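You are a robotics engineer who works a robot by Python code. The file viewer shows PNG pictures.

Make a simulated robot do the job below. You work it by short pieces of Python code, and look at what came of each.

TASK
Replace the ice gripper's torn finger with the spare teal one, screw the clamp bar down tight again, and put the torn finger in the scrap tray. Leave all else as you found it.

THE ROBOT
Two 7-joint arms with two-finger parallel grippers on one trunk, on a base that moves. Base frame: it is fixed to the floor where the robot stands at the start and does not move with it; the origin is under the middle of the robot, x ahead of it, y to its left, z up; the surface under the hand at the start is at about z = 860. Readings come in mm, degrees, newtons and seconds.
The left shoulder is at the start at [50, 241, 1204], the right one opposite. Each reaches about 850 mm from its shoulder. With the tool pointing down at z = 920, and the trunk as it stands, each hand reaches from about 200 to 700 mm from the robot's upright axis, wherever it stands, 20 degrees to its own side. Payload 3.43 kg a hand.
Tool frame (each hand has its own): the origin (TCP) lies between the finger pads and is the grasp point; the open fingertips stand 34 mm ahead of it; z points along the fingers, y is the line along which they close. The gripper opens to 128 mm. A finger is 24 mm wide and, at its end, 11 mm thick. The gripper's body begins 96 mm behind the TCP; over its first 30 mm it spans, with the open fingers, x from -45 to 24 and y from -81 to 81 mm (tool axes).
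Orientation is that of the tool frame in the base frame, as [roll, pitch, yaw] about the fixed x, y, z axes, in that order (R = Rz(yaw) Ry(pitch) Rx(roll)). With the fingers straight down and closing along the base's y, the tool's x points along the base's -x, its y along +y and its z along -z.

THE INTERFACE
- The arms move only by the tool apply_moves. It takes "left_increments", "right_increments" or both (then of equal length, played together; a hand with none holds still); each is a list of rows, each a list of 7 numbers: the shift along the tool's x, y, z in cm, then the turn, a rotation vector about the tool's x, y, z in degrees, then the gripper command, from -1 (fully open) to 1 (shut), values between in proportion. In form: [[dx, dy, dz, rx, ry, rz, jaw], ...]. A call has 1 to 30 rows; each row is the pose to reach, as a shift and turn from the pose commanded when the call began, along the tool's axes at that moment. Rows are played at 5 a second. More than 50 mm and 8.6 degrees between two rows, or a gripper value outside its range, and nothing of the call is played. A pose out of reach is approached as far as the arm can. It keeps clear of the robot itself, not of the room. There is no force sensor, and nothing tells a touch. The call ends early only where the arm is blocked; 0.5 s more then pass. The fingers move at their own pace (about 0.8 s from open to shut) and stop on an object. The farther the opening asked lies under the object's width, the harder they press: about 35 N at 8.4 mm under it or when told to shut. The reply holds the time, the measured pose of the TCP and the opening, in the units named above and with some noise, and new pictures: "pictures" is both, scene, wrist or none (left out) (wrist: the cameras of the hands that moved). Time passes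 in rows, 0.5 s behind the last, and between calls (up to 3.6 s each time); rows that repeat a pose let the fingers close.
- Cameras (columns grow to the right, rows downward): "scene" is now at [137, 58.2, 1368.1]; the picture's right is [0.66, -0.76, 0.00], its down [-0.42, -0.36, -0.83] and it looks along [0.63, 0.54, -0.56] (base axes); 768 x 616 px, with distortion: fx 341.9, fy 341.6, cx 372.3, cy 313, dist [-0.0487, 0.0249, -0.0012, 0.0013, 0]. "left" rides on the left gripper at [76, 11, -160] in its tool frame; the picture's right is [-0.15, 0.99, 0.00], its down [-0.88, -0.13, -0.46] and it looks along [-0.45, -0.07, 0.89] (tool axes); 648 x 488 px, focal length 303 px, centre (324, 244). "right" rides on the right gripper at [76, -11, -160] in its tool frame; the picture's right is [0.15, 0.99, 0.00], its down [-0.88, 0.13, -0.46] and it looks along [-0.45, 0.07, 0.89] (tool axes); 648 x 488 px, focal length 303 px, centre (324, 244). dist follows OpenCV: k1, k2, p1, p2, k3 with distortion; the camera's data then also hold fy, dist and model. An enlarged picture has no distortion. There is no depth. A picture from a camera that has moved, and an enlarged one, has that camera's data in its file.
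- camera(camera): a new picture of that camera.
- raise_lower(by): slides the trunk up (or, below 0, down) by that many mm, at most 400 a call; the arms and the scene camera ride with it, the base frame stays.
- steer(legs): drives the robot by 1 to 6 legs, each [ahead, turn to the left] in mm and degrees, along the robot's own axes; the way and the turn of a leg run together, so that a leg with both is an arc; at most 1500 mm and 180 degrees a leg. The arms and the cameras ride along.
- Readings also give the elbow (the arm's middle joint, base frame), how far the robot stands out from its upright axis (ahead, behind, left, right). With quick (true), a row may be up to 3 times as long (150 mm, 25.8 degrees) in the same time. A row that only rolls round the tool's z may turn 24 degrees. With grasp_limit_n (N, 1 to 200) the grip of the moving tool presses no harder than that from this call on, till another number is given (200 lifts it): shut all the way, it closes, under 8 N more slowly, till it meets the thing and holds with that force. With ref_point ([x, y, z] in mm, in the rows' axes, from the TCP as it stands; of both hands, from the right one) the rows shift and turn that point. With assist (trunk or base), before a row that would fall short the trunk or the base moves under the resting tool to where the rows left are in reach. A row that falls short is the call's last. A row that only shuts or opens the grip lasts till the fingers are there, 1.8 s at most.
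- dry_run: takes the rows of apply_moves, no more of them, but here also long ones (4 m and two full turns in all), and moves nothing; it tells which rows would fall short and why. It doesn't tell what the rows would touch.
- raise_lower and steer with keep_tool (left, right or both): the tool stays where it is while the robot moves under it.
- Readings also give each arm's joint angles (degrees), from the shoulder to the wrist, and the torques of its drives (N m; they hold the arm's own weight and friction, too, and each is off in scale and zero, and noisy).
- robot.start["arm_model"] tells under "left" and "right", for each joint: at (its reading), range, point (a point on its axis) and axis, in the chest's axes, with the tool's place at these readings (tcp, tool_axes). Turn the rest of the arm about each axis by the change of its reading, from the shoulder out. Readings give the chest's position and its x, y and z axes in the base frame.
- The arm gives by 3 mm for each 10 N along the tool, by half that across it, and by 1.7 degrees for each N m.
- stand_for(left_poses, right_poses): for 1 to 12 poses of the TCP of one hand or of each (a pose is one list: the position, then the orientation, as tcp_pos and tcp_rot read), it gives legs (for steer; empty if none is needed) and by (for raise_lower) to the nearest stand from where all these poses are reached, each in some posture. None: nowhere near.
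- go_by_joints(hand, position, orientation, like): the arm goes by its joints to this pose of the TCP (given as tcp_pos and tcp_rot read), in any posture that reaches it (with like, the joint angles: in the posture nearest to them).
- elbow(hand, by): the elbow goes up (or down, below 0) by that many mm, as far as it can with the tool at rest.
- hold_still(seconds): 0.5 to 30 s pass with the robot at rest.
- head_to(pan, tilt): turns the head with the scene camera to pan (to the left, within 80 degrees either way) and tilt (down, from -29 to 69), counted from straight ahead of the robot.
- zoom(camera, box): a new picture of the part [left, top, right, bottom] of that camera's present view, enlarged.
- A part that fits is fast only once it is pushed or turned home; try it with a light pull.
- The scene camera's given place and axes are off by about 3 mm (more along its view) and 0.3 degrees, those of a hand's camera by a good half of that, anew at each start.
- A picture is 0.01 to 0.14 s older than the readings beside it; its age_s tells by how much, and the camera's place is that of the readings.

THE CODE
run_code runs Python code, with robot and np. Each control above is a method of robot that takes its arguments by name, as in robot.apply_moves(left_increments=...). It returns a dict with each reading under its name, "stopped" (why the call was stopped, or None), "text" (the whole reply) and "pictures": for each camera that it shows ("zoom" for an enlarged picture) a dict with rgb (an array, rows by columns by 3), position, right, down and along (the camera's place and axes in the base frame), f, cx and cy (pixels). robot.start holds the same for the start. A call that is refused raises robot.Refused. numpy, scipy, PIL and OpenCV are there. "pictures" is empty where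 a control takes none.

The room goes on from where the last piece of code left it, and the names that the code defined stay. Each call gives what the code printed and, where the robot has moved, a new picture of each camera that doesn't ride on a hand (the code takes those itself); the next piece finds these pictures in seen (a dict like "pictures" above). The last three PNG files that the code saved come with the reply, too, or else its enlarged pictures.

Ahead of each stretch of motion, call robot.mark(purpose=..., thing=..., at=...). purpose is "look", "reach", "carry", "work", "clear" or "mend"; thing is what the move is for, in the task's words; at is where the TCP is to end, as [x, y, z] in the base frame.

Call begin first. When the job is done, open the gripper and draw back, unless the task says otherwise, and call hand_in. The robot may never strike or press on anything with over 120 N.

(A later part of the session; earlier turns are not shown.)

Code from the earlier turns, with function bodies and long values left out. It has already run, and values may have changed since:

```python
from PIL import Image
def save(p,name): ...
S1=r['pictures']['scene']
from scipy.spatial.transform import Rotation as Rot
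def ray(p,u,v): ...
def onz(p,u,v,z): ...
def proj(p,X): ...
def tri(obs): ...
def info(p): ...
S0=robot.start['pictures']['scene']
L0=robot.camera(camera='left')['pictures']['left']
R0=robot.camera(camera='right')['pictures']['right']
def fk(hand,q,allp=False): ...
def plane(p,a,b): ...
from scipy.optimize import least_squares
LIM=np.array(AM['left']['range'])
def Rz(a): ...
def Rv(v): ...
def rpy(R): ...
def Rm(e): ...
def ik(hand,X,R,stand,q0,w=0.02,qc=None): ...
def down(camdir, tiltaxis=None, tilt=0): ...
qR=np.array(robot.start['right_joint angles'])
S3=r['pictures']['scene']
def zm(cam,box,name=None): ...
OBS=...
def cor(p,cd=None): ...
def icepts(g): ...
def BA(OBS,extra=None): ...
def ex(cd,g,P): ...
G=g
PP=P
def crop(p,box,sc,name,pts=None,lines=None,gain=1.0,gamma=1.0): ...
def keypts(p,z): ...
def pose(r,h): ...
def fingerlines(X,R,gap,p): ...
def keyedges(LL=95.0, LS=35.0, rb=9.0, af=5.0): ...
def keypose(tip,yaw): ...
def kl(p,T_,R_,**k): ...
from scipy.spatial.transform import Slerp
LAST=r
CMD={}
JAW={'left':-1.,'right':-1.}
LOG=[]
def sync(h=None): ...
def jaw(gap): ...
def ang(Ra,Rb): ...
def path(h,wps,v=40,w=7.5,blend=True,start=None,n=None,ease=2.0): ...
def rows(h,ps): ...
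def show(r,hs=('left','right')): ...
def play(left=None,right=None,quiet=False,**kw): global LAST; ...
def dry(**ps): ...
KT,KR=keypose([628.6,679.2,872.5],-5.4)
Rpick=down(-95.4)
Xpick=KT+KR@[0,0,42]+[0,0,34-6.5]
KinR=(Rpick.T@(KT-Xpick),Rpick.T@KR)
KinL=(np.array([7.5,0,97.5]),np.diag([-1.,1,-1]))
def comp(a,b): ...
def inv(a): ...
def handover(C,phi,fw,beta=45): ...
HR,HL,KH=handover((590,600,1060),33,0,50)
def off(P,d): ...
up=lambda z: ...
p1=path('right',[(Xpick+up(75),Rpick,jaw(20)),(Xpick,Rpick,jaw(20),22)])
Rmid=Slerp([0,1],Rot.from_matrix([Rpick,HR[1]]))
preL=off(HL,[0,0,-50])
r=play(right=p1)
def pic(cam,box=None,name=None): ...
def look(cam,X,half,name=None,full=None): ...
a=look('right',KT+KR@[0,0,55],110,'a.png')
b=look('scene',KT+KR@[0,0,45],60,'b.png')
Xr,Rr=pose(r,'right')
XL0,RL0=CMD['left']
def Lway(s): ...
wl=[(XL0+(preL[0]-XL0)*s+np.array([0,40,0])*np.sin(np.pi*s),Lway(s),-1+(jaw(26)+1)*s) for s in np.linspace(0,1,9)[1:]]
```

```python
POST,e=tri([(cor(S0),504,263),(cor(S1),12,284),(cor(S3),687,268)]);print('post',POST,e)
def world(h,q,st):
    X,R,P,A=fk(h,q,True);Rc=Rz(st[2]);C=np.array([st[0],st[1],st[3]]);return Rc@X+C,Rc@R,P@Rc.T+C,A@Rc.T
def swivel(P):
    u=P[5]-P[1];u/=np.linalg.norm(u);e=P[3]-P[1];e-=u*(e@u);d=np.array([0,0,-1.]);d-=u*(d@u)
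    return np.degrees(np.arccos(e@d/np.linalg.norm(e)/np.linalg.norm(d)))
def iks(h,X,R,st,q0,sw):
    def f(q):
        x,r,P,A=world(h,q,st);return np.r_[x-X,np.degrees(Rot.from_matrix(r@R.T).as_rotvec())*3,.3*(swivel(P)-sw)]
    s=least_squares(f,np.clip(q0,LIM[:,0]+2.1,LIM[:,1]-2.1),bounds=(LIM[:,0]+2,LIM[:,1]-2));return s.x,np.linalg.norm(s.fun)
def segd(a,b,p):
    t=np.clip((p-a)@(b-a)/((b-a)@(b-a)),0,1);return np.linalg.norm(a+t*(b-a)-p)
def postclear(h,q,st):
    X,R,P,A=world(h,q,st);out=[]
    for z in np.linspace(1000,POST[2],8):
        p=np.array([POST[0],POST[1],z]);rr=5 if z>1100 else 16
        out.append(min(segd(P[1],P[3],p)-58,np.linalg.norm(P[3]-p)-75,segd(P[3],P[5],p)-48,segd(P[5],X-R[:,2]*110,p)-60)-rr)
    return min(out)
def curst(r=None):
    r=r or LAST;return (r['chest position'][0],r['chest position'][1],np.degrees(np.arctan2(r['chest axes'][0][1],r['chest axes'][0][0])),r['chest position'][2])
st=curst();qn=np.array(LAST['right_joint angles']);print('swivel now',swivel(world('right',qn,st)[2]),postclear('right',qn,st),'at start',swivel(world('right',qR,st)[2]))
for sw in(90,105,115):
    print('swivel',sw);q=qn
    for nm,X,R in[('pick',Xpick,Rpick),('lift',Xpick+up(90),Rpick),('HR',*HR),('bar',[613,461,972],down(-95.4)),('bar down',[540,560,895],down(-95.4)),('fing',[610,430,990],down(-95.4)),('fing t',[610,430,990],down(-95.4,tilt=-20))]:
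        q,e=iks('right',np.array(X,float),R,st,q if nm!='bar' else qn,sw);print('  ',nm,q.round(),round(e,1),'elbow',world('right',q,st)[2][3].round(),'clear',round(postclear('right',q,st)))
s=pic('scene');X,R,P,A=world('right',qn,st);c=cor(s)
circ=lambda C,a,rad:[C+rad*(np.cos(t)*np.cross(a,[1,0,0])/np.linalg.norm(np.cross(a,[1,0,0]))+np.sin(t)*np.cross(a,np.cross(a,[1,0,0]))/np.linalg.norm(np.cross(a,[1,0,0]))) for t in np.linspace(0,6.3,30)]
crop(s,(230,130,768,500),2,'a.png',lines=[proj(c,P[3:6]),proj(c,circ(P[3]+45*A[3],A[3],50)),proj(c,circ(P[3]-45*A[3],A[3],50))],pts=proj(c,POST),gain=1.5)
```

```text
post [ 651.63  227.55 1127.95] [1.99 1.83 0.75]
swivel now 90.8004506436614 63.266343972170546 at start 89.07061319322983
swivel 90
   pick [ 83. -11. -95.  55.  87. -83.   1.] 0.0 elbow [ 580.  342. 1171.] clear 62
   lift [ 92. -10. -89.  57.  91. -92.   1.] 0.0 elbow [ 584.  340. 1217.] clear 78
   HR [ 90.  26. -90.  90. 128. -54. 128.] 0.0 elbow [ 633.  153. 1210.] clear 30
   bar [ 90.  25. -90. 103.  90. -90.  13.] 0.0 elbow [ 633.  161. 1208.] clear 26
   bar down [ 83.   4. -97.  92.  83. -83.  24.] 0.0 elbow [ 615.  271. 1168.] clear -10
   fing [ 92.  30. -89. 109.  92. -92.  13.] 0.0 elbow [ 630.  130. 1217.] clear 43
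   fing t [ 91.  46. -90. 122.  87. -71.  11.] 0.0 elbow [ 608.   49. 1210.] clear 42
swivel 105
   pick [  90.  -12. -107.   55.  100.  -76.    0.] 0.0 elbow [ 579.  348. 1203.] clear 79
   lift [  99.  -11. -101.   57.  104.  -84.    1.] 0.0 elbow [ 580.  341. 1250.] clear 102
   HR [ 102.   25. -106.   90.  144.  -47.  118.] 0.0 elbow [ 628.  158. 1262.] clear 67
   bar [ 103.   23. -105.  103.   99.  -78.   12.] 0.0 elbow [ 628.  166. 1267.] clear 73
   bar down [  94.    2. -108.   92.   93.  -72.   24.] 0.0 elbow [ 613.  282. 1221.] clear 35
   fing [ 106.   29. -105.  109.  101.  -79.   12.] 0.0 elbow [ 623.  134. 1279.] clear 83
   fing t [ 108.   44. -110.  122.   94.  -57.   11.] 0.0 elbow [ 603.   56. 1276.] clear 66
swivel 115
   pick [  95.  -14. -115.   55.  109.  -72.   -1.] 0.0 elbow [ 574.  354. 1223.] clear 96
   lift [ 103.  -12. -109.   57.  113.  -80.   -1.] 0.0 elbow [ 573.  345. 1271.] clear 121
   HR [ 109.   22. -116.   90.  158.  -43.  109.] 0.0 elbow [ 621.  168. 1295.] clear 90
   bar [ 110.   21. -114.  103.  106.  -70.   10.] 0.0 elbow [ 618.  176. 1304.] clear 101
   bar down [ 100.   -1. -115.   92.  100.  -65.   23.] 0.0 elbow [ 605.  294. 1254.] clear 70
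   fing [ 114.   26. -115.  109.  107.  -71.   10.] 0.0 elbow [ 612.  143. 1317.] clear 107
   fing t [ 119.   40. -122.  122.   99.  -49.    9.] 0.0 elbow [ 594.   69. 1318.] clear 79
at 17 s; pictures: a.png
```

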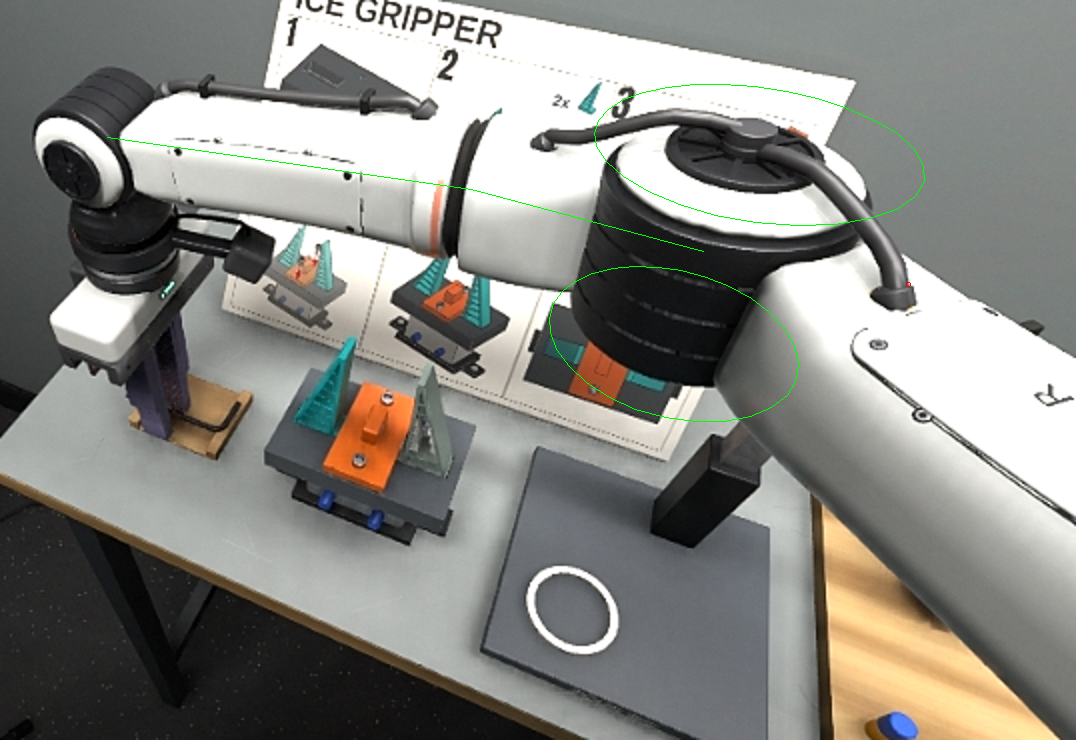

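```python
HR,HL,KH=handover((590,600,1085),33,0,50);preL=off(HL,[0,0,-50])
Rmid=Slerp([0,1],Rot.from_matrix([Rpick,HR[1]]))
Xg=Xpick+np.array([.6,0,.3])
pr=path('right',[(Xg+up(45),Rpick,1,20),(Xg+up(120)+[-5,-5,0],Rmid(.15).as_matrix(),1),(HR[0]+[12,12,-25],Rmid(.6).as_matrix(),1),(*HR,1)],start=(Xg,Rpick),n=28)
pr=[(X,R,1.) for X,R,j in pr]
wl=[(XL0+(preL[0]-XL0)*s+np.array([0,50,0])*np.sin(np.pi*s),Lway(s),-1+(jaw(26)+1)*s) for s in np.linspace(0,1,9)[1:]]
pl=path('left',wl,w=8.2,n=28);print(len(pr),len(pl))
while len(pr)<len(pl):pr.append(pr[-1])
dry(left=pl,right=pr)
q=qn;cl=[]
for X,R,j in pr:
    q,e=iks('right',X,R,st,q,90);cl.append(round(postclear('right',q,st)))
print(cl,q)
for (X,R,j),(X2,R2,j2) in list(zip(pl,pr))[::2]:
    print(X.round(),X2.round(),round(np.linalg.norm(X+R[:,2]*34-(X2+R2@(KinR[0]+KinR[1]@[0,0,93])))))
```

```text
28 28
left hand would fall short: row 26, 27, 28 (row 26: joint 1, 7 at its end (1 is at the shoulder); short by 4.0 mm and 106.0 degrees; another posture of the arm reaches the last pose; with assist the robot looks for a place from which the rows are in reach)
[62, 63, 65, 69, 78, 87, 92, 94, 94, 91, 87, 81, 74, 66, 58, 49, 41, 34, 29, 24, 22, 21, 23, 26, 30, 36, 40, 42] [ 92.88  26.1  -88.77  90.15 128.97 -56.03 129.33]
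[ 297.  745. 1186.] [625. 637. 904.] 453
[ 313.  751. 1184.] [625. 637. 933.] 424
[ 332.  756. 1181.] [624. 636. 976.] 379
[ 350.  761. 1178.] [ 621.  633. 1019.] 332
[ 369.  762. 1175.] [ 617.  629. 1032.] 298
[ 387.  763. 1172.] [ 614.  625. 1041.] 267
[ 406.  760. 1169.] [ 610.  621. 1047.] 235
[ 424.  754. 1166.] [ 606.  617. 1053.] 204
[ 443.  746. 1163.] [ 603.  613. 1058.] 172
[ 461.  734. 1160.] [ 600.  610. 1064.] 140
[ 480.  721. 1157.] [ 597.  607. 1070.] 107
[ 498.  705. 1154.] [ 595.  604. 1075.] 76
[ 517.  688. 1151.] [ 592.  602. 1080.] 47
[ 533.  673. 1149.] [ 590.  600. 1084.] 24
at 17 s; pictures: scene
```

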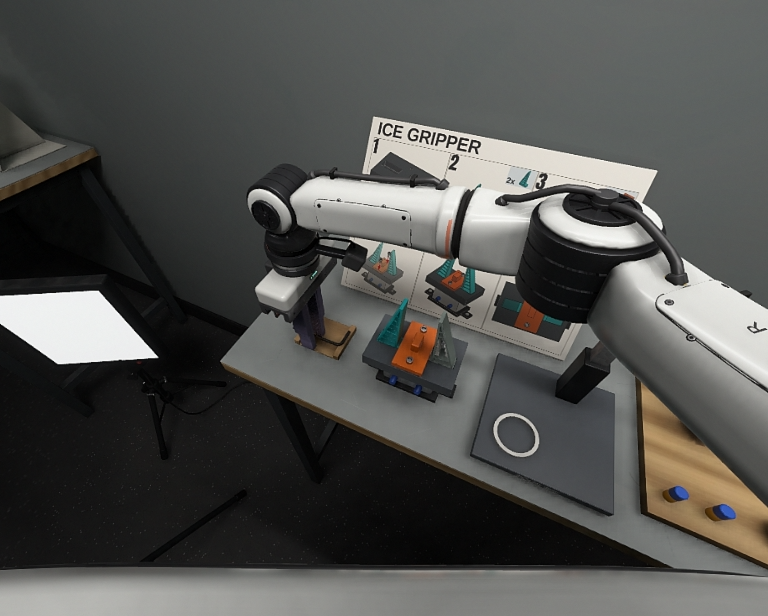

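```python
robot.mark(purpose='reach',thing='hex key',at=Xg.tolist())
r=play(right=[(Xg,Rpick,jaw(10)),(Xg,Rpick,1.),(Xg,Rpick,1.)])
ZKg=look('right',KT+KR@[0,0,65],80,'a.png');rKg=r
crop(ZKg,(0,0,648,488),1.4,'a.png',lines=kl(cor(ZKg),KT,KR,LL=93,LS=33))
pr=path('right',[(Xg+up(45),Rpick,1,20),(Xg+up(140)+[-5,-5,0],Rmid(.12).as_matrix(),1),(HR[0]+[12,12,-3],Rmid(.55).as_matrix(),1),(*HR,1)],w=8.2)
q=qn;cl=[]
for X,R,j in pr:
    q,e=iks('right',X,R,st,q,90);cl.append(round(postclear('right',q,st)))
print(cl,len(pr))
if 1.5<r['right_finger_gap']<7:
    robot.mark(purpose='carry',thing='hex key (to the other hand)',at=HR[0].tolist())
    r=play(right=pr);print(r['right_elbow'])
    ZKh=look('right',KH[0]+KH[1]@[0,0,65],80,'b.png');rKh=r
    Kn=comp(pose(r,'right'),comp(inv(pose(rKg,'right')),(KT,KR)))
    crop(ZKh,(0,0,648,488),1.4,'b.png',lines=kl(cor(ZKh),*Kn,LL=93,LS=33))
    ZKs=look('scene',KH[0]+KH[1]@[0,0,50],90,'c.png')
    crop(ZKs,(0,0,768,614),1.3,'c.png',lines=kl(cor(ZKs),*Kn,LL=93,LS=33),gain=1.6)
```

```text
t 17.9 stopped None base [197.7, 382.7, 18.6] chest [197.2, 384.2, 1207.9]
right [624.3, 637.1, 898.8] [-179.9, -0.1, -95.4] gap 4.7 q [83.7, -10.9, -95.2, 54.9, 87.1, -83.3, 0.7] tau [16.22, -1.01, 4.84, 0.38, -0.02, 0.03, 0.02]
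   off command [-0.95 -0.29 -1.5 ] [-0.11 -0.09  0.  ]
[62, 63, 65, 75, 91, 101, 103, 102, 99, 93, 84, 74, 64, 53, 43, 35, 30, 27, 28, 31, 36, 40, 42] 23
t 23.0 stopped None base [197.7, 382.7, 18.6] chest [197.4, 384.2, 1203.0]
right [590.4, 598.7, 1085.4] [179.8, -50.1, 123.1] gap 4.7 q [86.5, 25.7, -79.2, 90.3, 121.0, -61.4, 133.8] tau [15.81, 0.18, 6.52, 0.53, 0.59, 0.69, 0.02]
   off command [ 0.4 -1.3  0.4] [ 0.15 -0.05 -0.05]
[632.1, 155.9, 1189.3]
at 23 s; pictures: scene, a.png, b.png, c.png
```

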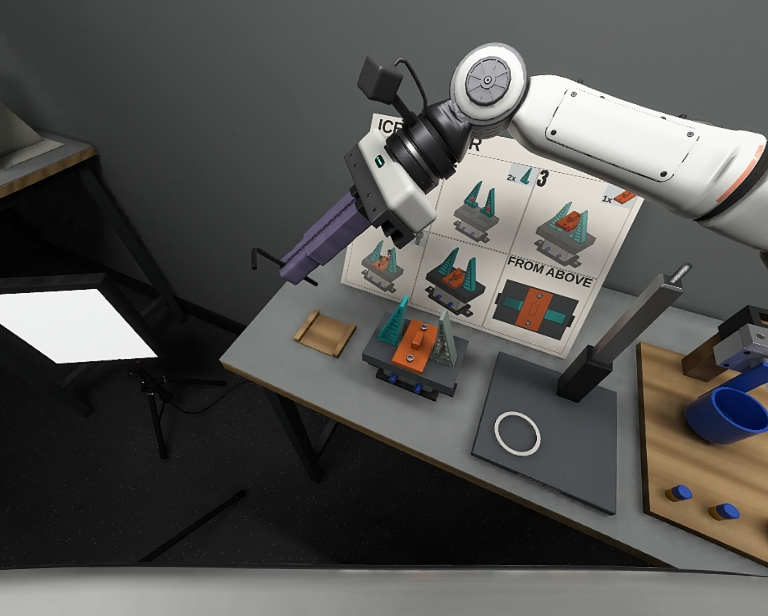

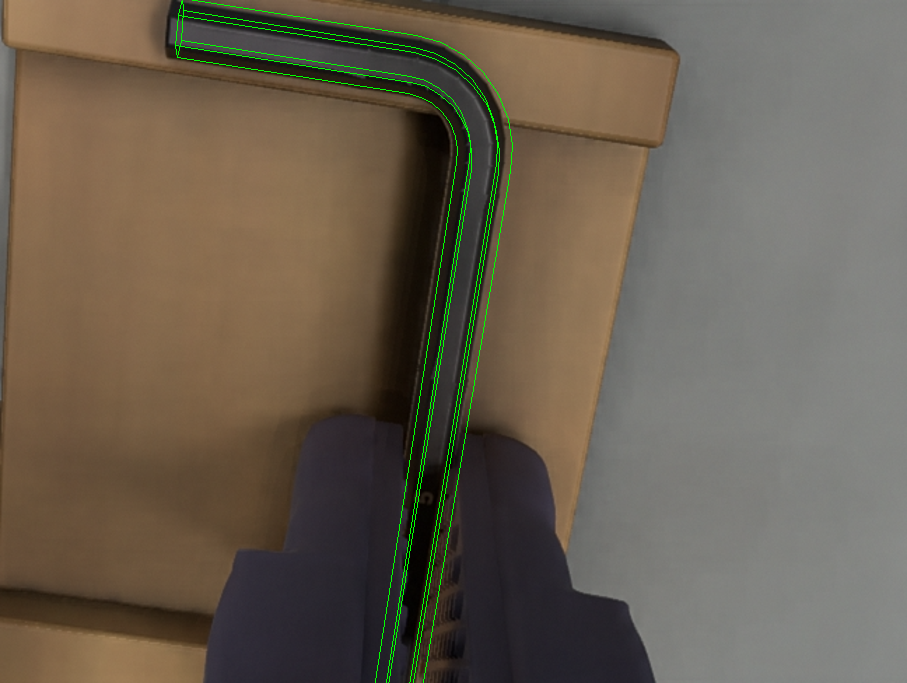

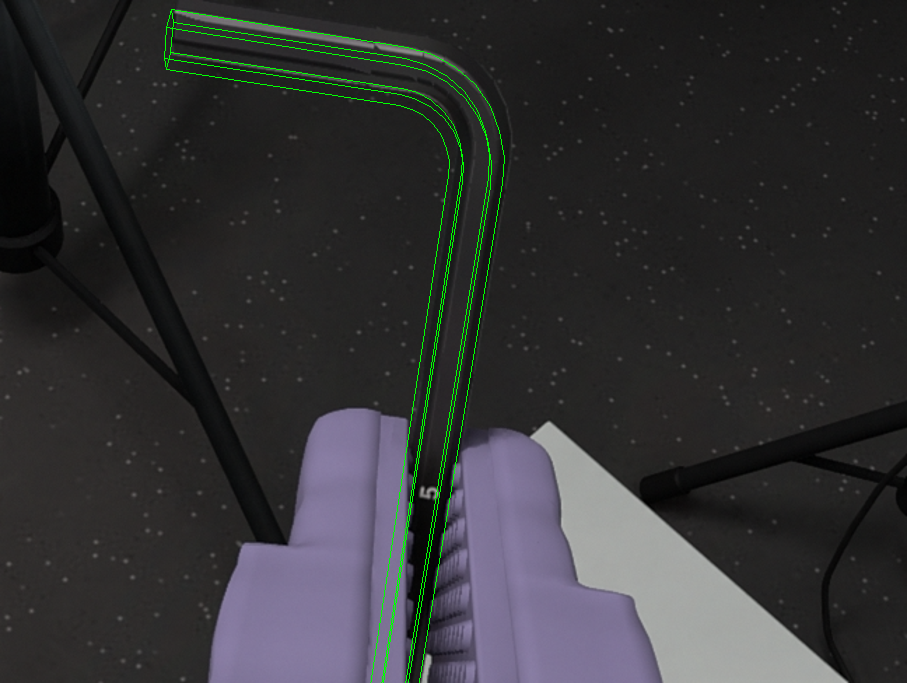

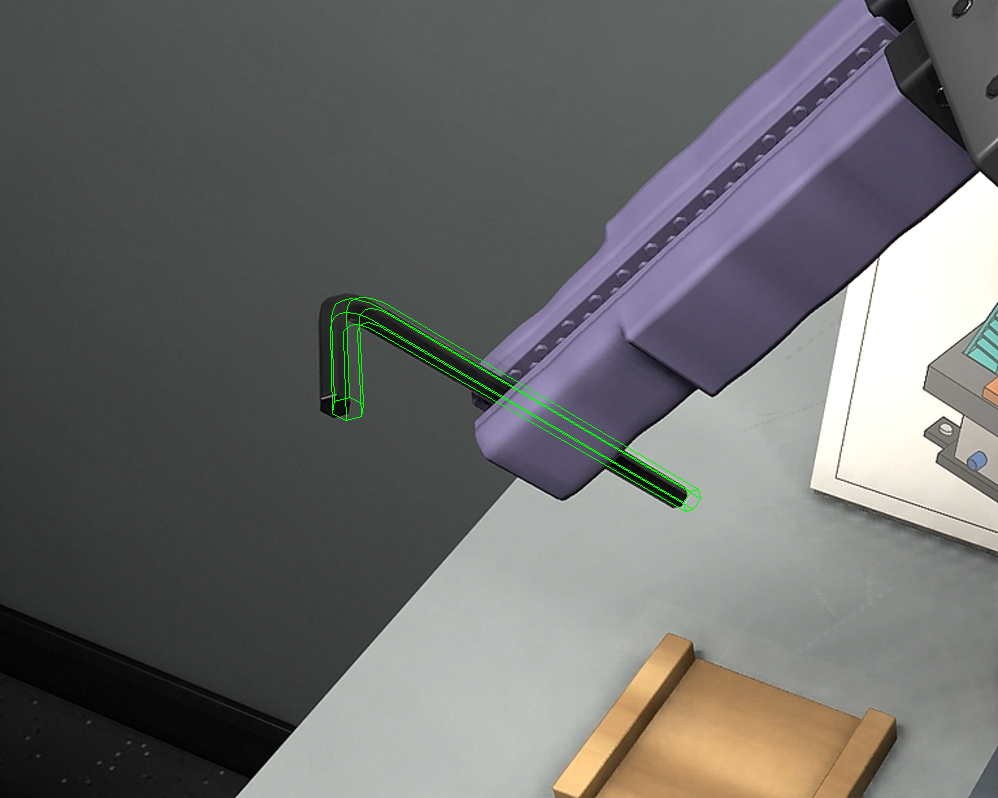

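```python
def campose(p):
    R=np.stack([p['right'],p['down'],p['along']],1);U,_,Vt=np.linalg.svd(R);return np.array(p['position'],float),U@Vt
for nm,p,rr,h in[('R0',R0,robot.start,'right'),('L0',L0,robot.start,'left'),('Kg',ZKg,rKg,'right'),('Kh',ZKh,rKh,'right')]:
    m=comp(inv(pose(rr,h)),campose(p));print(nm,m[0],rpy(m[1]))
for i in range(4):
    p=pic('right');print(p['position'],rpy(campose(p)[1]),p['age_s'])
print(ZKh['position'])
```

```text
R0 [  74.9  -11.6 -158.6] [-27.11  -0.1   81.55]
L0 [  75.32   11.59 -160.02] [-27.04   0.2   98.34]
Kg [  74.08  -12.28 -161.15] [-27.18   0.03  81.59]
Kh [  75.44  -10.84 -158.94] [-27.09  -0.    81.59]
[ 621.   530.9 1245.2] [-157.3    -6.57   38.37] 0.032
[ 621.   530.9 1245.2] [-157.3    -6.57   38.37] 0.032
[ 621.   530.9 1245.2] [-157.3    -6.57   38.37] 0.032
[ 621.   530.9 1245.2] [-157.3    -6.57   38.37] 0.032
[ 621.   530.9 1245.2]
at 23 s; pictures: none, as the robot has not moved
```

```python
from scipy.ndimage import map_coordinates,gaussian_filter
MOUNT={'right':(np.array([76,-11,-160.]),Rm([-27.1,0,81.58])),'left':(np.array([76,11,-160.]),Rm([-27.1,0,98.42]))}
def tcp(h,p=None):
    return comp(campose(p or pic(h)),inv(MOUNT[h]))
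def smooth(p):
    if 'sm' not in p:p['sm']=np.stack([gaussian_filter(np.sqrt(np.asarray(p['rgb'])[...,c].astype(float)+8)*16,1.0) for c in range(3)],2)
    return p['sm']
def findedge(p,uv,n,rng,pol=0,thr=1.0):
    s=np.arange(-rng,rng+.01,.25);t=np.array([-n[1],n[0]]);sm=smooth(p);H,W=sm.shape[:2]
    if not(2<uv[0]<W-3 and 2<uv[1]<H-3):return None
    pr=0
    for o in(-1.5,0,1.5):
        q=uv+np.outer(s,n)+o*t;pr=pr+np.stack([map_coordinates(sm[...,c],[q[:,1],q[:,0]],order=1,mode='nearest') for c in range(3)],1)/3
    g=np.gradient(pr,.25,axis=0);m=np.linalg.norm(g,axis=1)/1.73 if pol==0 else pol*g.mean(1)
    m=np.convolve(m,np.ones(3)/3,'same');i=np.argmax(m*(1-.3*(s/rng)**2))
    if m[i]<thr or i<2 or i>len(s)-3:return None
    w=np.maximum(m[max(0,i-5):i+6]-.6*m[i],0);return uv+n*(w@s[max(0,i-5):i+6])/w.sum()
HEX=np.array([[np.cos(a),np.sin(a)] for a in np.radians(np.arange(6)*60)])*5/3**.5
LL,LS=93.,33.
def keysil(c,K,longr,shortr,ends):
    out=[]
    def add(pts,d,end=False):
        W=pts@K[1].T+K[0];uv=proj(c,W);m=W.mean(0);t=proj(c,m+K[1]@d)[0]-proj(c,m)[0];t/=np.linalg.norm(t)
        for n in([t] if end else[np.array([-t[1],t[0]]),np.array([t[1],-t[0]])]):
            i=np.argmax(uv@n);out.append((pts[i],uv[i],n))
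    for a,b in longr:
        for z in np.arange(a,b,1.5):add(np.c_[HEX,np.full(6,z)],np.array([0,0,1.]))
    for a,b in shortr:
        for x in np.arange(a,b,1.5):add(np.c_[np.full(6,x),HEX[:,1],LL-HEX[:,0]],np.array([1.,0,0]))
    if 't' in ends:
        for _ in range(3):add(np.c_[HEX,np.zeros(6)],np.array([0,0,-1.]),True)
    if 's' in ends:
        for _ in range(3):add(np.c_[np.full(6,LS),HEX[:,1],LL-HEX[:,0]],np.array([1.,0,0]),True)
    return out
def fitkey(K,views,prior=(3,3,3,3,3,3),rngs=(2.,1.,.6),piv=(0,0,50)):
    K0=K;piv=np.array(piv,float);x=np.zeros(6)
    mk=lambda x:comp(K0,(x[:3]+piv-Rv(x[3:])@piv,Rv(x[3:])))
    for rg in rngs:
        M=[];K=mk(x)
        for p,lr,sr_,ends,pol in views:
            c=cor(p);sc=c['f']/np.linalg.norm(K[0]+K[1]@piv-c['position']);m=[]
            for X,uv,n in keysil(c,K,lr,sr_,ends):
                e=findedge(p,uv,n,max(2.5,rg*sc),pol)
                if e is not None:m.append((X,e,n))
            M.append((c,sc,*map(np.array,zip(*m))))
        def f(x):
            K=mk(x);return np.concatenate([((proj(c,X@K[1].T+K[0])-e)*n).sum(1)/sc/.15 for c,sc,X,e,n in M]+[x/np.array(prior)])
        s=least_squares(f,x,loss='soft_l1');x=s.x
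    print('key fit',x,'rms mm',round(float(np.median(abs(s.fun[:-6])))*.15,3),[len(m[2]) for m in M])
    return mk(x),M
Kn=comp(tcp('right',ZKh),comp(inv(tcp('right',ZKg)),(KT+[.6,0,0],KR)))
KH1,M=fitkey(Kn,[(ZKh,[(58,83)],[(11,31)],'s',0),(ZKs,[(3,18),(62,83)],[(11,30)],'ts',1)])
print(KH1[0],rpy(KH1[1]),KH[0],rpy(KH[1]));KinR1=comp(inv(tcp('right',ZKh)),KH1);print('in right',KinR1[0],rpy(KinR1[1]),KinR[0],rpy(KinR[1]))
crop(ZKh,(80,0,420,340),2.2,'a.png',lines=kl(cor(ZKh),*KH1,LL=93,LS=33),pts=M[0][3],gain=2.5)
crop(ZKs,(220,200,560,420),3,'b.png',lines=kl(cor(ZKs),*KH1,LL=93,LS=33),pts=M[1][3],gain=1.8)
HL=comp(KH1,inv(KinL));preL=off(HL,[0,0,-62]);st=curst()
q0=np.array(LAST['left_joint angles']);print(q0)
for sw in(85,95,105):
    q1,e=iks('left',*preL,st,np.array([85,65,-73,125,-75,60,70.]),sw);print(sw,q1,e)
q1,e=iks('left',*preL,st,np.array([85,65,-73,125,-75,60,70.]),92)
for s_ in np.linspace(0,1,11):
    X,R,P,A=world('left',q0+(q1-q0)*s_,st);print(X.round(),R[:,2],'elbow',P[3].round(),'to key',round(np.linalg.norm(X+R[:,2]*34-(KH1[0]+KH1[1]@[0,0,93]))))
```

```text
key fit [-0.13  0.82 -0.16 -0.46  0.81 -3.32] rms mm 0.109 [63, 77]
[ 594.07  595.56 1035.92] [  39.4     2.9  -149.13] [ 593.23  595.03 1035.15] [  40.    0. -147.]
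in right [-40.41   1.14  27.1 ] [-90.41  -3.37 -90.81] [-42.    0.   27.5] [-90.   0. -90.]
[  25.6  117.3   19.6  133.1  -38.6  102.2 -132.7]
85 [113.11  68.41 -89.74 116.53 -56.2   69.21  60.66] 4.100325635005703e-13
95 [ 134.57   66.58 -115.08  116.52  -48.78   62.37   54.9 ] 3.4614605449098744e-13
105 [ 150.35   61.74 -134.79  116.52  -40.05   56.32   47.74] 3.285011984953035e-13
[ 294.  744. 1187.] [-0. -0. -1.] elbow [  34.  871. 1345.] to key 288
[ 312.  747. 1183.] [ 0.11 -0.14 -0.98] elbow [  22.  881. 1312.] to key 267
[ 332.  748. 1180.] [ 0.2  -0.27 -0.94] elbow [  22.  892. 1280.] to key 244
[ 356.  745. 1178.] [ 0.28 -0.39 -0.88] elbow [  30.  903. 1252.] to key 217
[ 383.  738. 1176.] [ 0.32 -0.48 -0.82] elbow [  47.  914. 1230.] to key 189
[ 410.  727. 1176.] [ 0.35 -0.55 -0.76] elbow [  70.  923. 1217.] to key 159
[ 437.  713. 1176.] [ 0.35 -0.6  -0.72] elbow [  96.  931. 1213.] to key 129
[ 463.  697. 1174.] [ 0.35 -0.62 -0.7 ] elbow [ 122.  936. 1218.] to key 101
[ 487.  683. 1171.] [ 0.34 -0.62 -0.71] elbow [ 147.  937. 1232.] to key 75
[ 510.  675. 1165.] [ 0.34 -0.59 -0.73] elbow [ 167.  935. 1255.] to key 52
[ 530.  675. 1159.] [ 0.36 -0.52 -0.77] elbow [ 180.  928. 1283.] to key 33
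at 23 s; pictures: a.png, b.png
```

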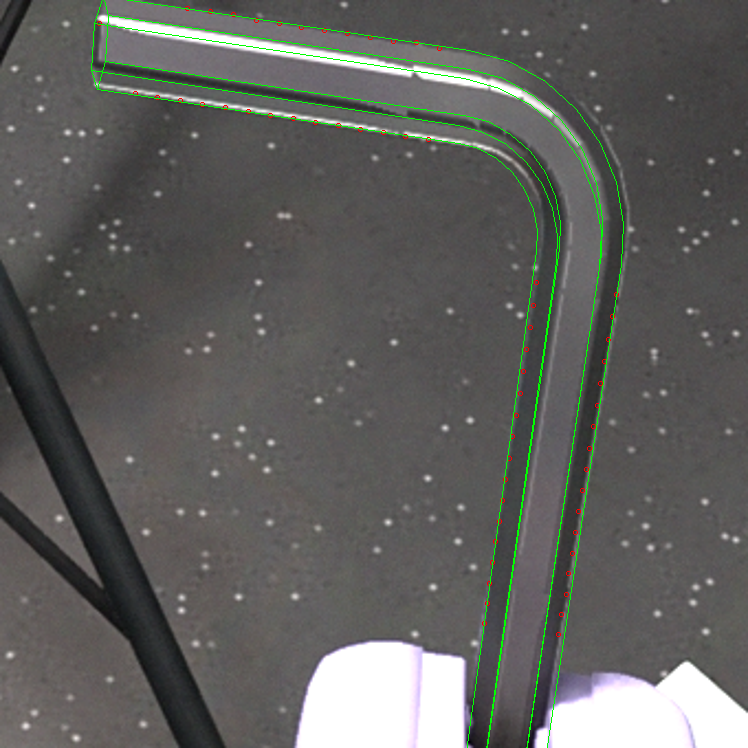

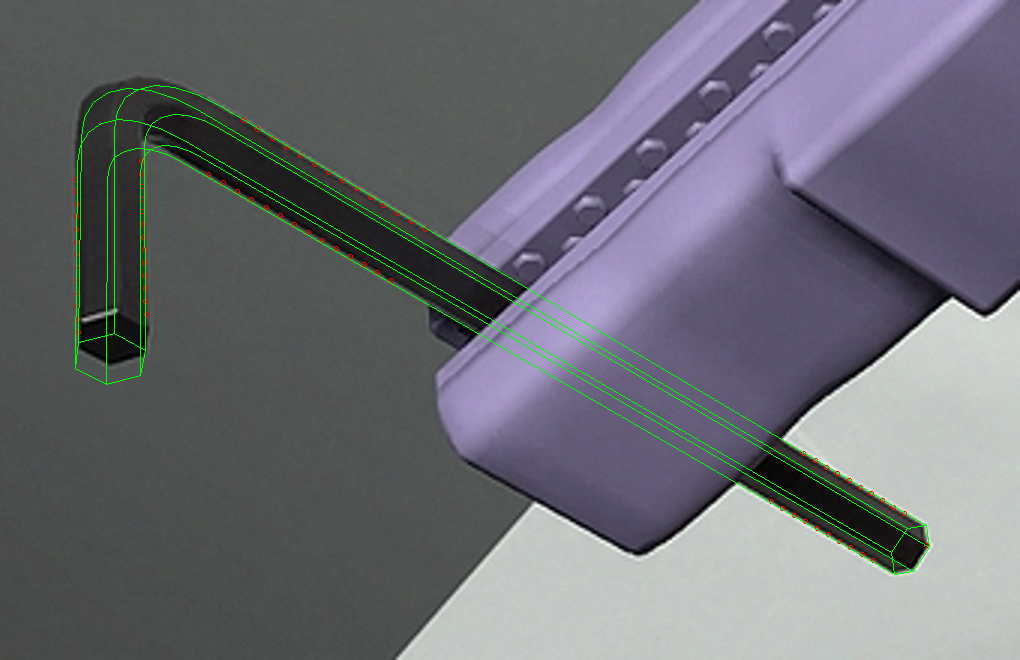

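```python
KHm=(KH1[0],Slerp([0,1],Rot.from_matrix([KH1[1],KH[1]]))(.6).as_matrix())
KHm=(KH1[0]+KH1[1]@[0,0,70]-KHm[1]@[0,0,70],KHm[1])
HL=comp(KHm,inv(KinL));preL=off(HL,[0,0,-62])
q1,e=iks('left',*preL,st,np.array([110,65,-90,125,-60,60,60.]),86);print(q1)
robot.mark(purpose='reach',thing='hex key (take it over by its bend)',at=HL[0].tolist())
r=robot.go_by_joints(hand='left',position=preL[0].tolist(),orientation=rpy(preL[1]).tolist(),like=q1.tolist());LAST=r;LOG.append(r)
CMD['left']=preL;show(r)
Lf=pic('left',name='a.png');print(tcp('left',Lf)[0],rpy(tcp('left',Lf)[1]),preL[0],rpy(preL[1]))
ZL1=look('left',KH1[0]+KH1[1]@[8,0,55],70,'b.png',Lf)
crop(ZL1,(0,0,648,488),1.5,'b.png',lines=kl(cor(ZL1),*KH1,LL=93,LS=33),gain=1.5)
print(tcp('right')[0])
```

```text
[115.13  68.36 -92.46 115.96 -54.84  68.58  61.39]
t 27.2 stopped None base [197.7, 382.7, 18.6] chest [197.3, 384.6, 1206.0]
left [531.2, 676.6, 1160.1] [140.2, -1.0, 32.2] gap 128.0 q [108.7, 68.3, -85.7, 116.1, -56.9, 70.0, 62.6] tau [9.06, -2.34, 6.19, -1.2, 0.2, -0.79, 0.02]
   off command [0.29 0.57 1.53] [-0.11  0.12  0.05]
right [590.2, 598.8, 1085.6] [-179.9, -50.1, 123.0] gap 4.7 q [85.9, 25.6, -79.0, 90.2, 120.4, -61.5, 133.6] tau [15.09, 0.03, 6.85, 0.8, 0.58, 0.66, -0.05]
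   off command [ 0.2 -1.2  0.6] [0.05 0.11 0.08]
[ 531.9   676.14 1158.8 ] [140.3   -1.13  32.23] [ 530.91  676.03 1158.57] [140.23  -1.16  32.15]
[ 590.35  600.42 1084.81]
at 27 s; pictures: scene, a.png, b.png
```

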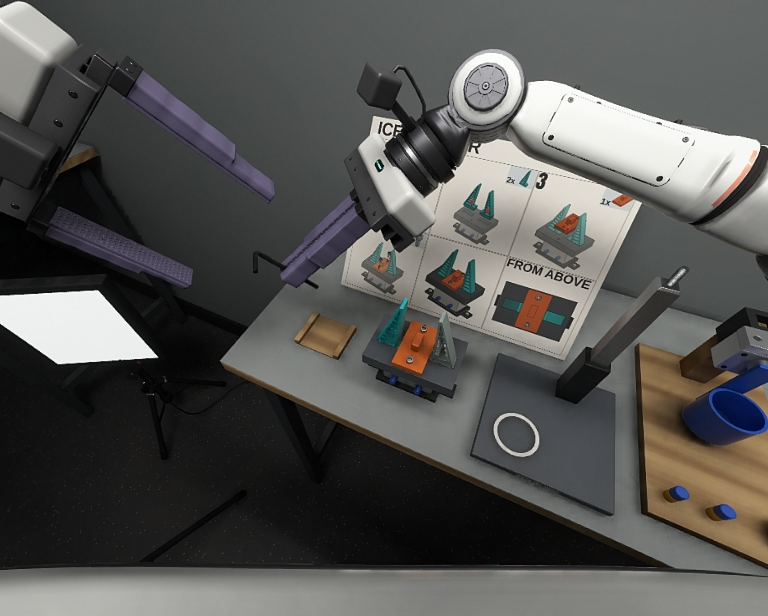

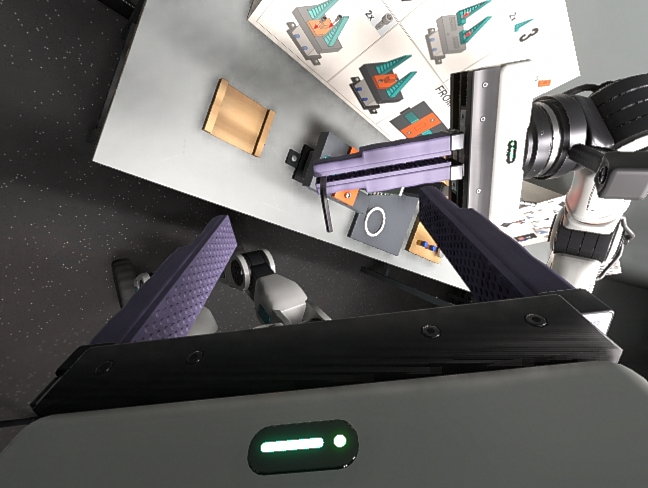

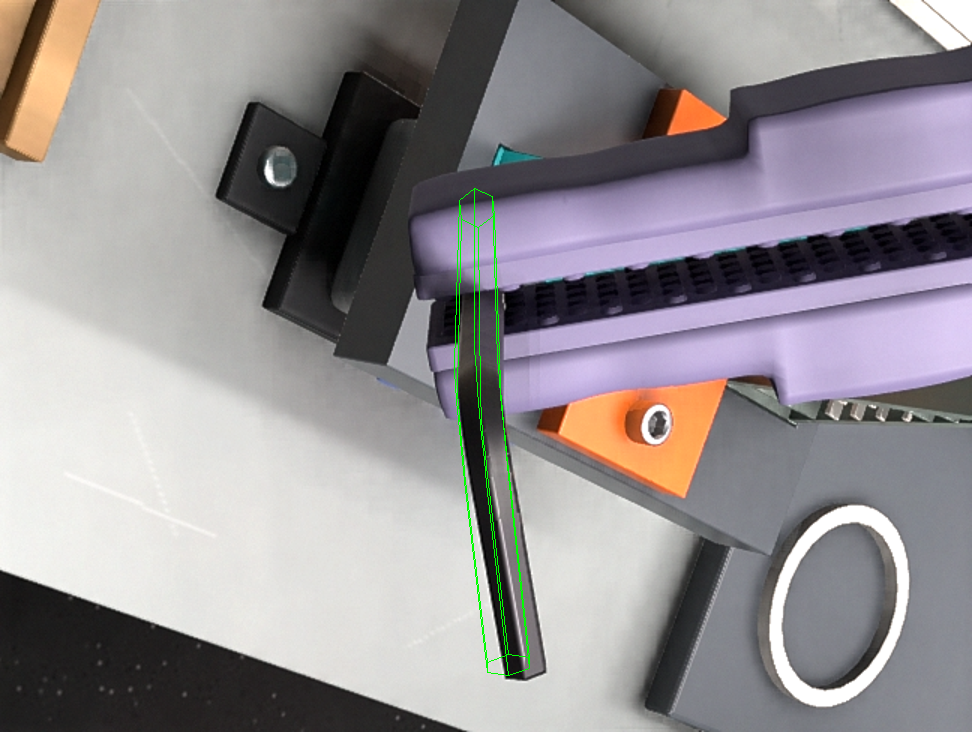

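```python
ZL2=pic('left',[185,62,315,160],'a.png')
ZS2=look('scene',KH1[0]+KH1[1]@[0,0,70],110,'b.png')
crop(ZL2,(0,0,648,488),1.5,'a.png',pts=proj(cor(ZL2),[PP[k] for k in('railLNo','railLFo','railRNo','railRFo')]))
crop(ZL1,(0,0,648,488),1.5,'c.png',pts=proj(cor(ZL1),[PP[k] for k in('scrN','plNL','plNR','barNL','barNR','barFL','pockLF')]),gain=1.3)
ls=fingerlines(*tcp('left'),128,cor(ZS2))+fingerlines(*tcp('right'),4.7,cor(ZS2))
crop(ZS2,(0,0,768,614),1.5,'b.png',lines=ls,gain=1.5)
```

```text
at 27 s; pictures: a.png, c.png, b.png
```

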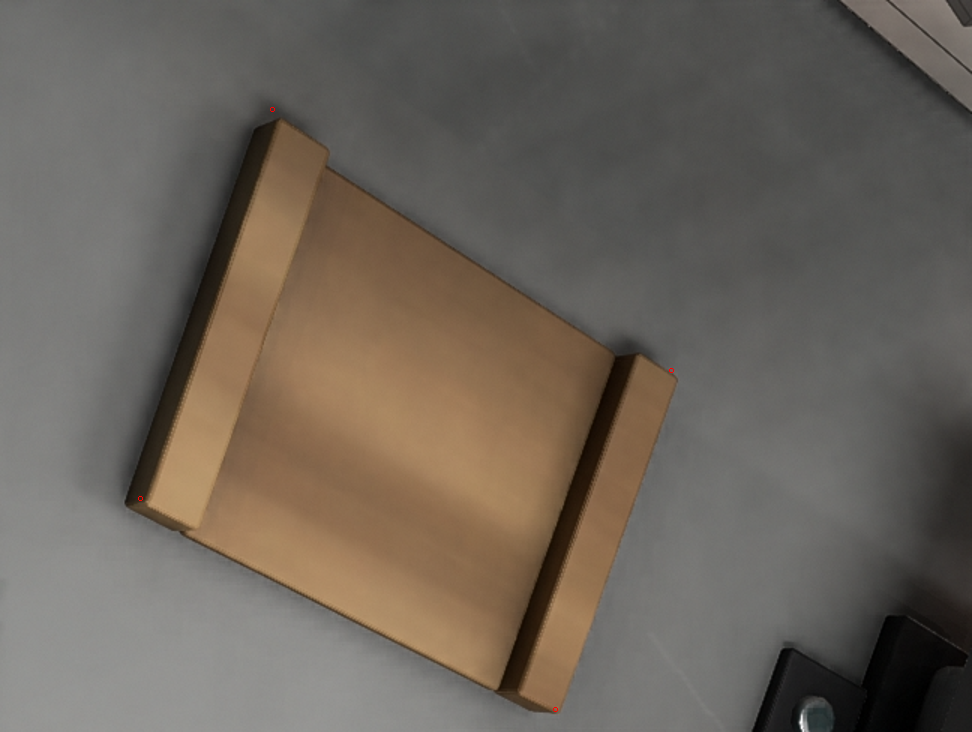

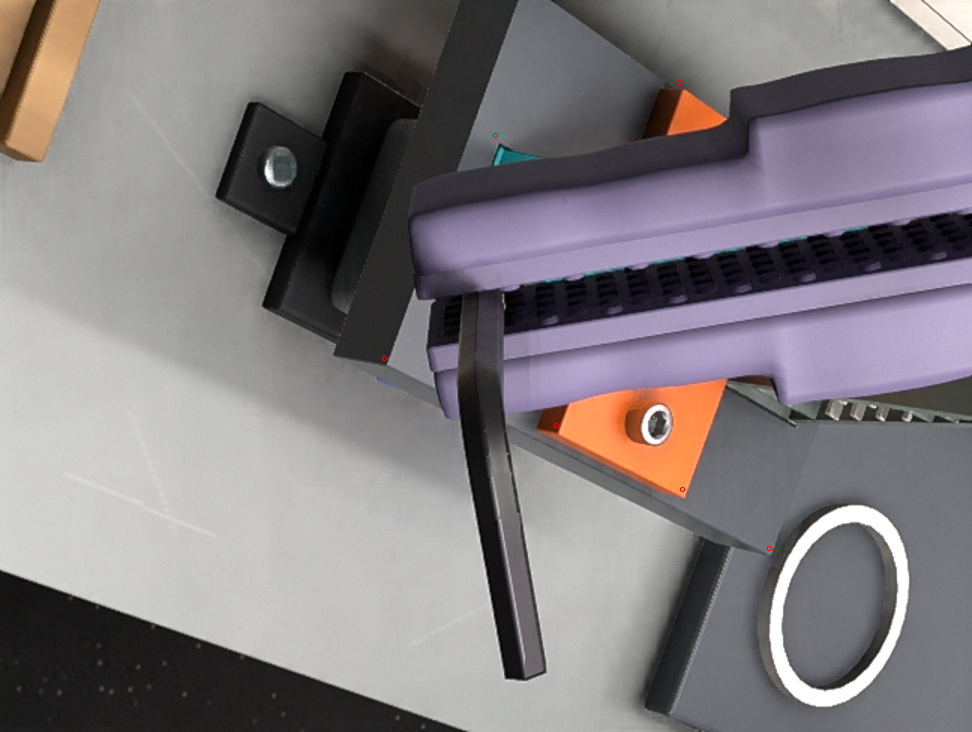

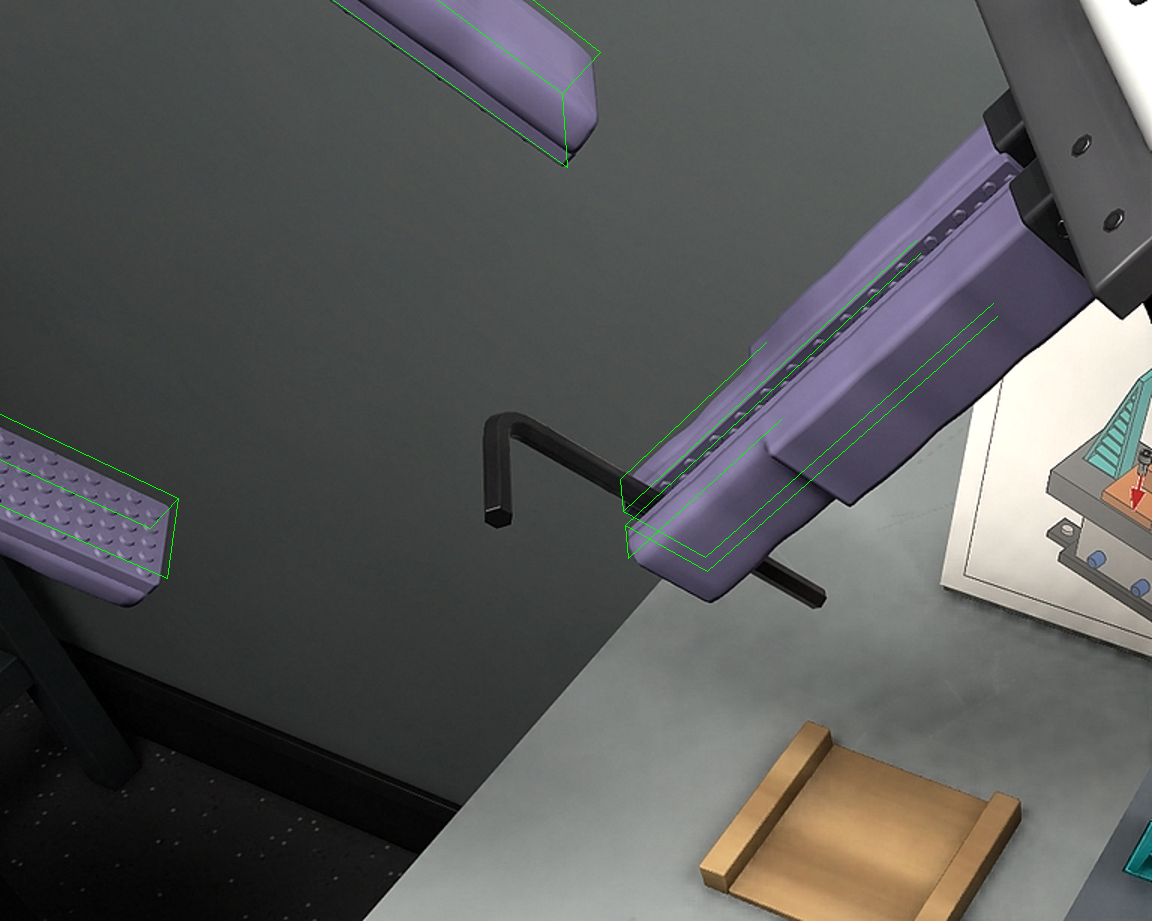

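```python
sc=lambda u,v,s:((u+.5)/s-.5,(v+.5)/s-.5)
for k,q in dict(railLFo=(281,119),railLNo=(146,502),railRFo=(678,378),railRNo=(559,712)).items():OBS[k].append((ZL2,*sc(*q,1.5)))
for k,q in dict(plNL=(387,364),plNR=(772,555),barNL=(559,431),barNR=(685,497),barFL=(683,89),pockLF=(498,143),scrN=(656,425)).items():OBS[k].append((ZL1,*sc(*q,1.5)))
for k,q in dict(railLFo=(809,721),railLNo=(700,866),railRFo=(1022,802)).items():OBS[k].append((ZS2,*sc(*q,1.5)))
OBS['railRNo'].append((ZKg,*sc(679,54,1.4)))
ZKh2=look('right',KH1[0]+KH1[1]@[8,0,70],80)
OBS['hshort']=[(ZS2,*sc(498,518.5,1.5)),(ZL1,*sc(525,668,1.5))]
g0=G
(cd,g,P),s=BA(OBS,ex);print(cd,g,np.sqrt(np.mean(s.fun**2)),sep='\n')
for k in('scrN','plNL','plNR','railLFo','railLNo','railRFo','railRNo','hshort'):print(k,P[k],[ (proj(cor(p,cd),P[k])[0]-[u,v]).round(1).tolist() for p,u,v in OBS[k]])
CD=cd;G=g;PP=P
KH2,M=fitkey(KHm,[(ZKh2,[(58,83)],[(11,31)],'s',0),(ZS2,[(3,18),(62,83)],[(11,30)],'ts',1),(ZL1,[(60,83)],[(12,31)],'s',1)],rngs=(1.5,1,.7,.6))
print(KH2[0],rpy(KH2[1]));k=comp(inv(tcp('right')),KH2);print('in right',k[0],rpy(k[1]))
k=comp(inv(tcp('left')),KH2);print('in left',k[0],np.degrees(Rot.from_matrix(k[1]@KinL[1].T).as_rotvec()))
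a=crop(ZKh2,(130,30,470,370),1.6,None,lines=kl(cor(ZKh2),*KH2,LL=93,LS=33),gain=2.5)
b=crop(ZS2,(300,250,570,420),3.2,None,lines=kl(cor(ZS2),*KH2,LL=93,LS=33),gain=1.8)
c=crop(ZL1,(270,150,400,470),1.7,None,lines=kl(cor(ZL1),*KH2,LL=93,LS=33),gain=1.5)
def hcat(ims,name):
    W=sum(i.width for i in ims);H=max(i.height for i in ims);o=Image.new('RGB',(W,H));x=0
    for i in ims:o.paste(i,(x,0));x+=i.width
    o.save(name)
hcat([a,b,c],'a.png')
```

```text
{'scene': array([-1.54,  2.34, -1.88, -0.23, -0.04, -0.37]), 'right': array([-0.14,  1.42,  0.52, -0.01, -0.05, -0.08]), 'left': array([-0.54, -0.32, -1.41,  0.17, -0.04, -0.1 ])}
[613.46 461.91 936.6   -5.45  41.79  65.88  39.63  21.84   7.91  29.     5.35   9.91  23.53  86.33   4.17  58.26  10.55]
0.6890481845150384
scrN [584.59 464.67 949.86] [[0.6, 0.5], [0.1, -1.4], [0.8, 0.3], [-0.3, 2.2], [0.2, -1.0]]
plNL [578.12 531.47 936.6 ] [[0.4, -0.8], [1.0, -0.9], [-0.2, -1.7], [1.3, 0.6], [0.2, 0.3]]
plNR [565.61 400.29 936.6 ] [[-0.2, -0.8], [-0.6, -0.5], [0.8, -1.1], [0.4, -1.1], [-0.1, 0.1]]
railLFo [677.73 661.66 869.9 ] [[-0.8, 0.6], [-3.5, -0.3], [0.3, -0.2], [-0.1, -0.6], [-0.8, 0.5]]
railLNo [608.51 668.3  869.71] [[-0.1, -1.3], [-0.0, -0.1], [-0.3, 0.1], [0.2, 0.5], [0.1, 1.0]]
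railRFo [669.7  577.72 869.85] [[0.7, 0.3], [0.1, -0.2], [-0.5, -0.3], [-1.0, -0.7]]
railRNo [600.31 584.18 869.74] [[1.3, -0.5], [1.7, 4.5], [-0.4, 1.3], [-0.1, 0.9], [0.7, -0.0]]
hshort [ 533.5   627.7  1107.76] [[0.2, -0.2], [-0.1, 0.1]]
key fit [-1.26 -0.39  0.48 -0.09 -0.06  0.94] rms mm 0.144 [65, 80, 47]
[ 594.34  596.16 1036.25] [  39.69    0.51 -147.16]
in right [-40.92   1.04  26.76] [-90.25  -0.46 -90.31]
in left [  7.73  -0.72 158.91] [ 0.02 -0.09 -0.86]
at 27 s; pictures: a.png
```

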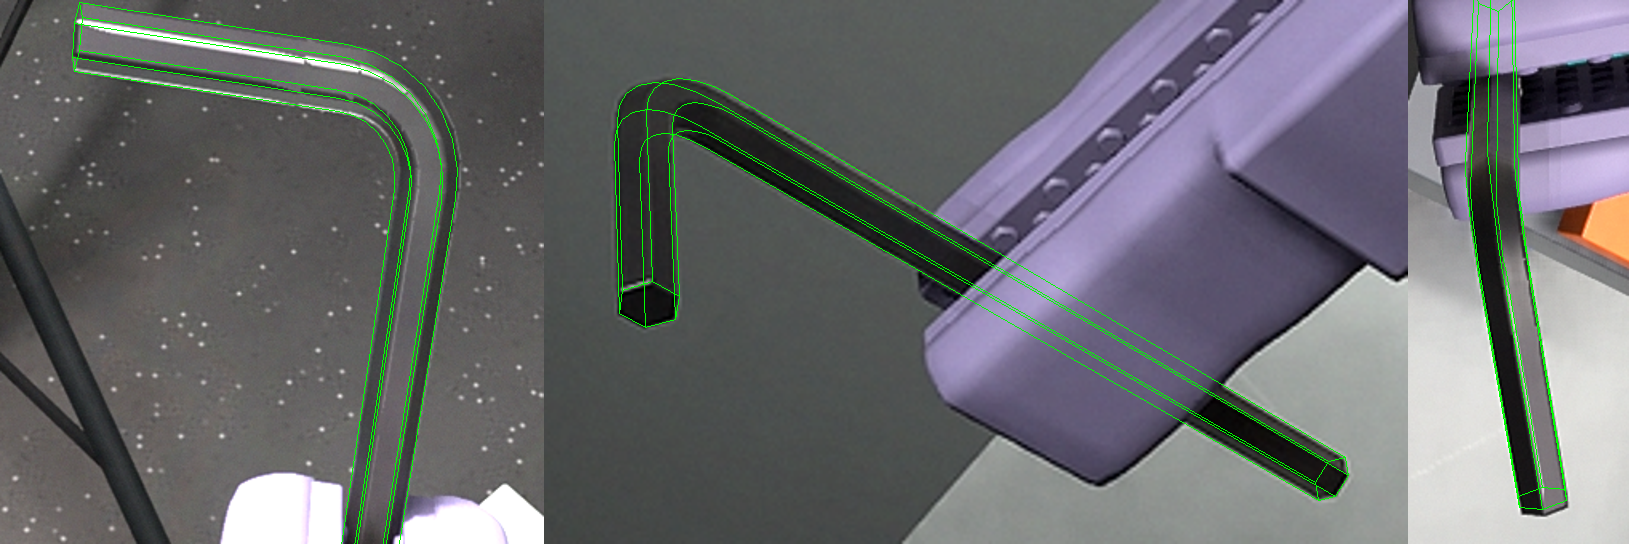

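```python
HLc=off(CMD['left'],[0.3,-0.6,61.4]);HLc=(HLc[0],HLc[1]@Rv([0,0,-.6]))
JAW['left']=-1.
r=play(left=path('left',[(*off(HLc,[0,0,-30]),jaw(45),15),(*HLc,jaw(14),12)],ease=1.5))
Lf=pic('left');ZL3=look('left',KH2[0]+KH2[1]@[8,0,70],60,'a.png',Lf);ZS3=look('scene',KH2[0]+KH2[1]@[0,0,70],70,'b.png');ZR3=look('right',KH2[0]+KH2[1]@[8,0,70],90,'c.png')
k=comp(inv(tcp('left')),KH2);print('in left',k[0],np.degrees(Rot.from_matrix(k[1]@KinL[1].T).as_rotvec()))
crop(ZR3,(0,0,648,488),1.4,'c.png',lines=kl(cor(ZR3),*KH2,LL=93,LS=33),gain=1.6)
crop(ZS3,(0,0,768,614),1.2,'b.png',lines=kl(cor(ZS3),*KH2,LL=93,LS=33),gain=1.6)
```

```text
t 28.9 stopped None base [197.6, 382.7, 18.6] chest [196.9, 384.1, 1204.5]
left [554.0, 643.2, 1111.0] [140.4, -0.7, 32.5] gap 13.6 q [106.5, 63.4, -92.0, 118.5, -63.1, 60.4, 66.2] tau [9.27, -1.95, 6.31, -0.69, 0.2, -0.8, 0.01]
   off command [ 1.35 -0.64 -0.01] [ 0.11  0.16 -0.11]
in left [ 7.77  1.27 97.28] [-0.13 -0.09 -0.44]
at 29 s; pictures: scene, a.png, c.png, b.png
```

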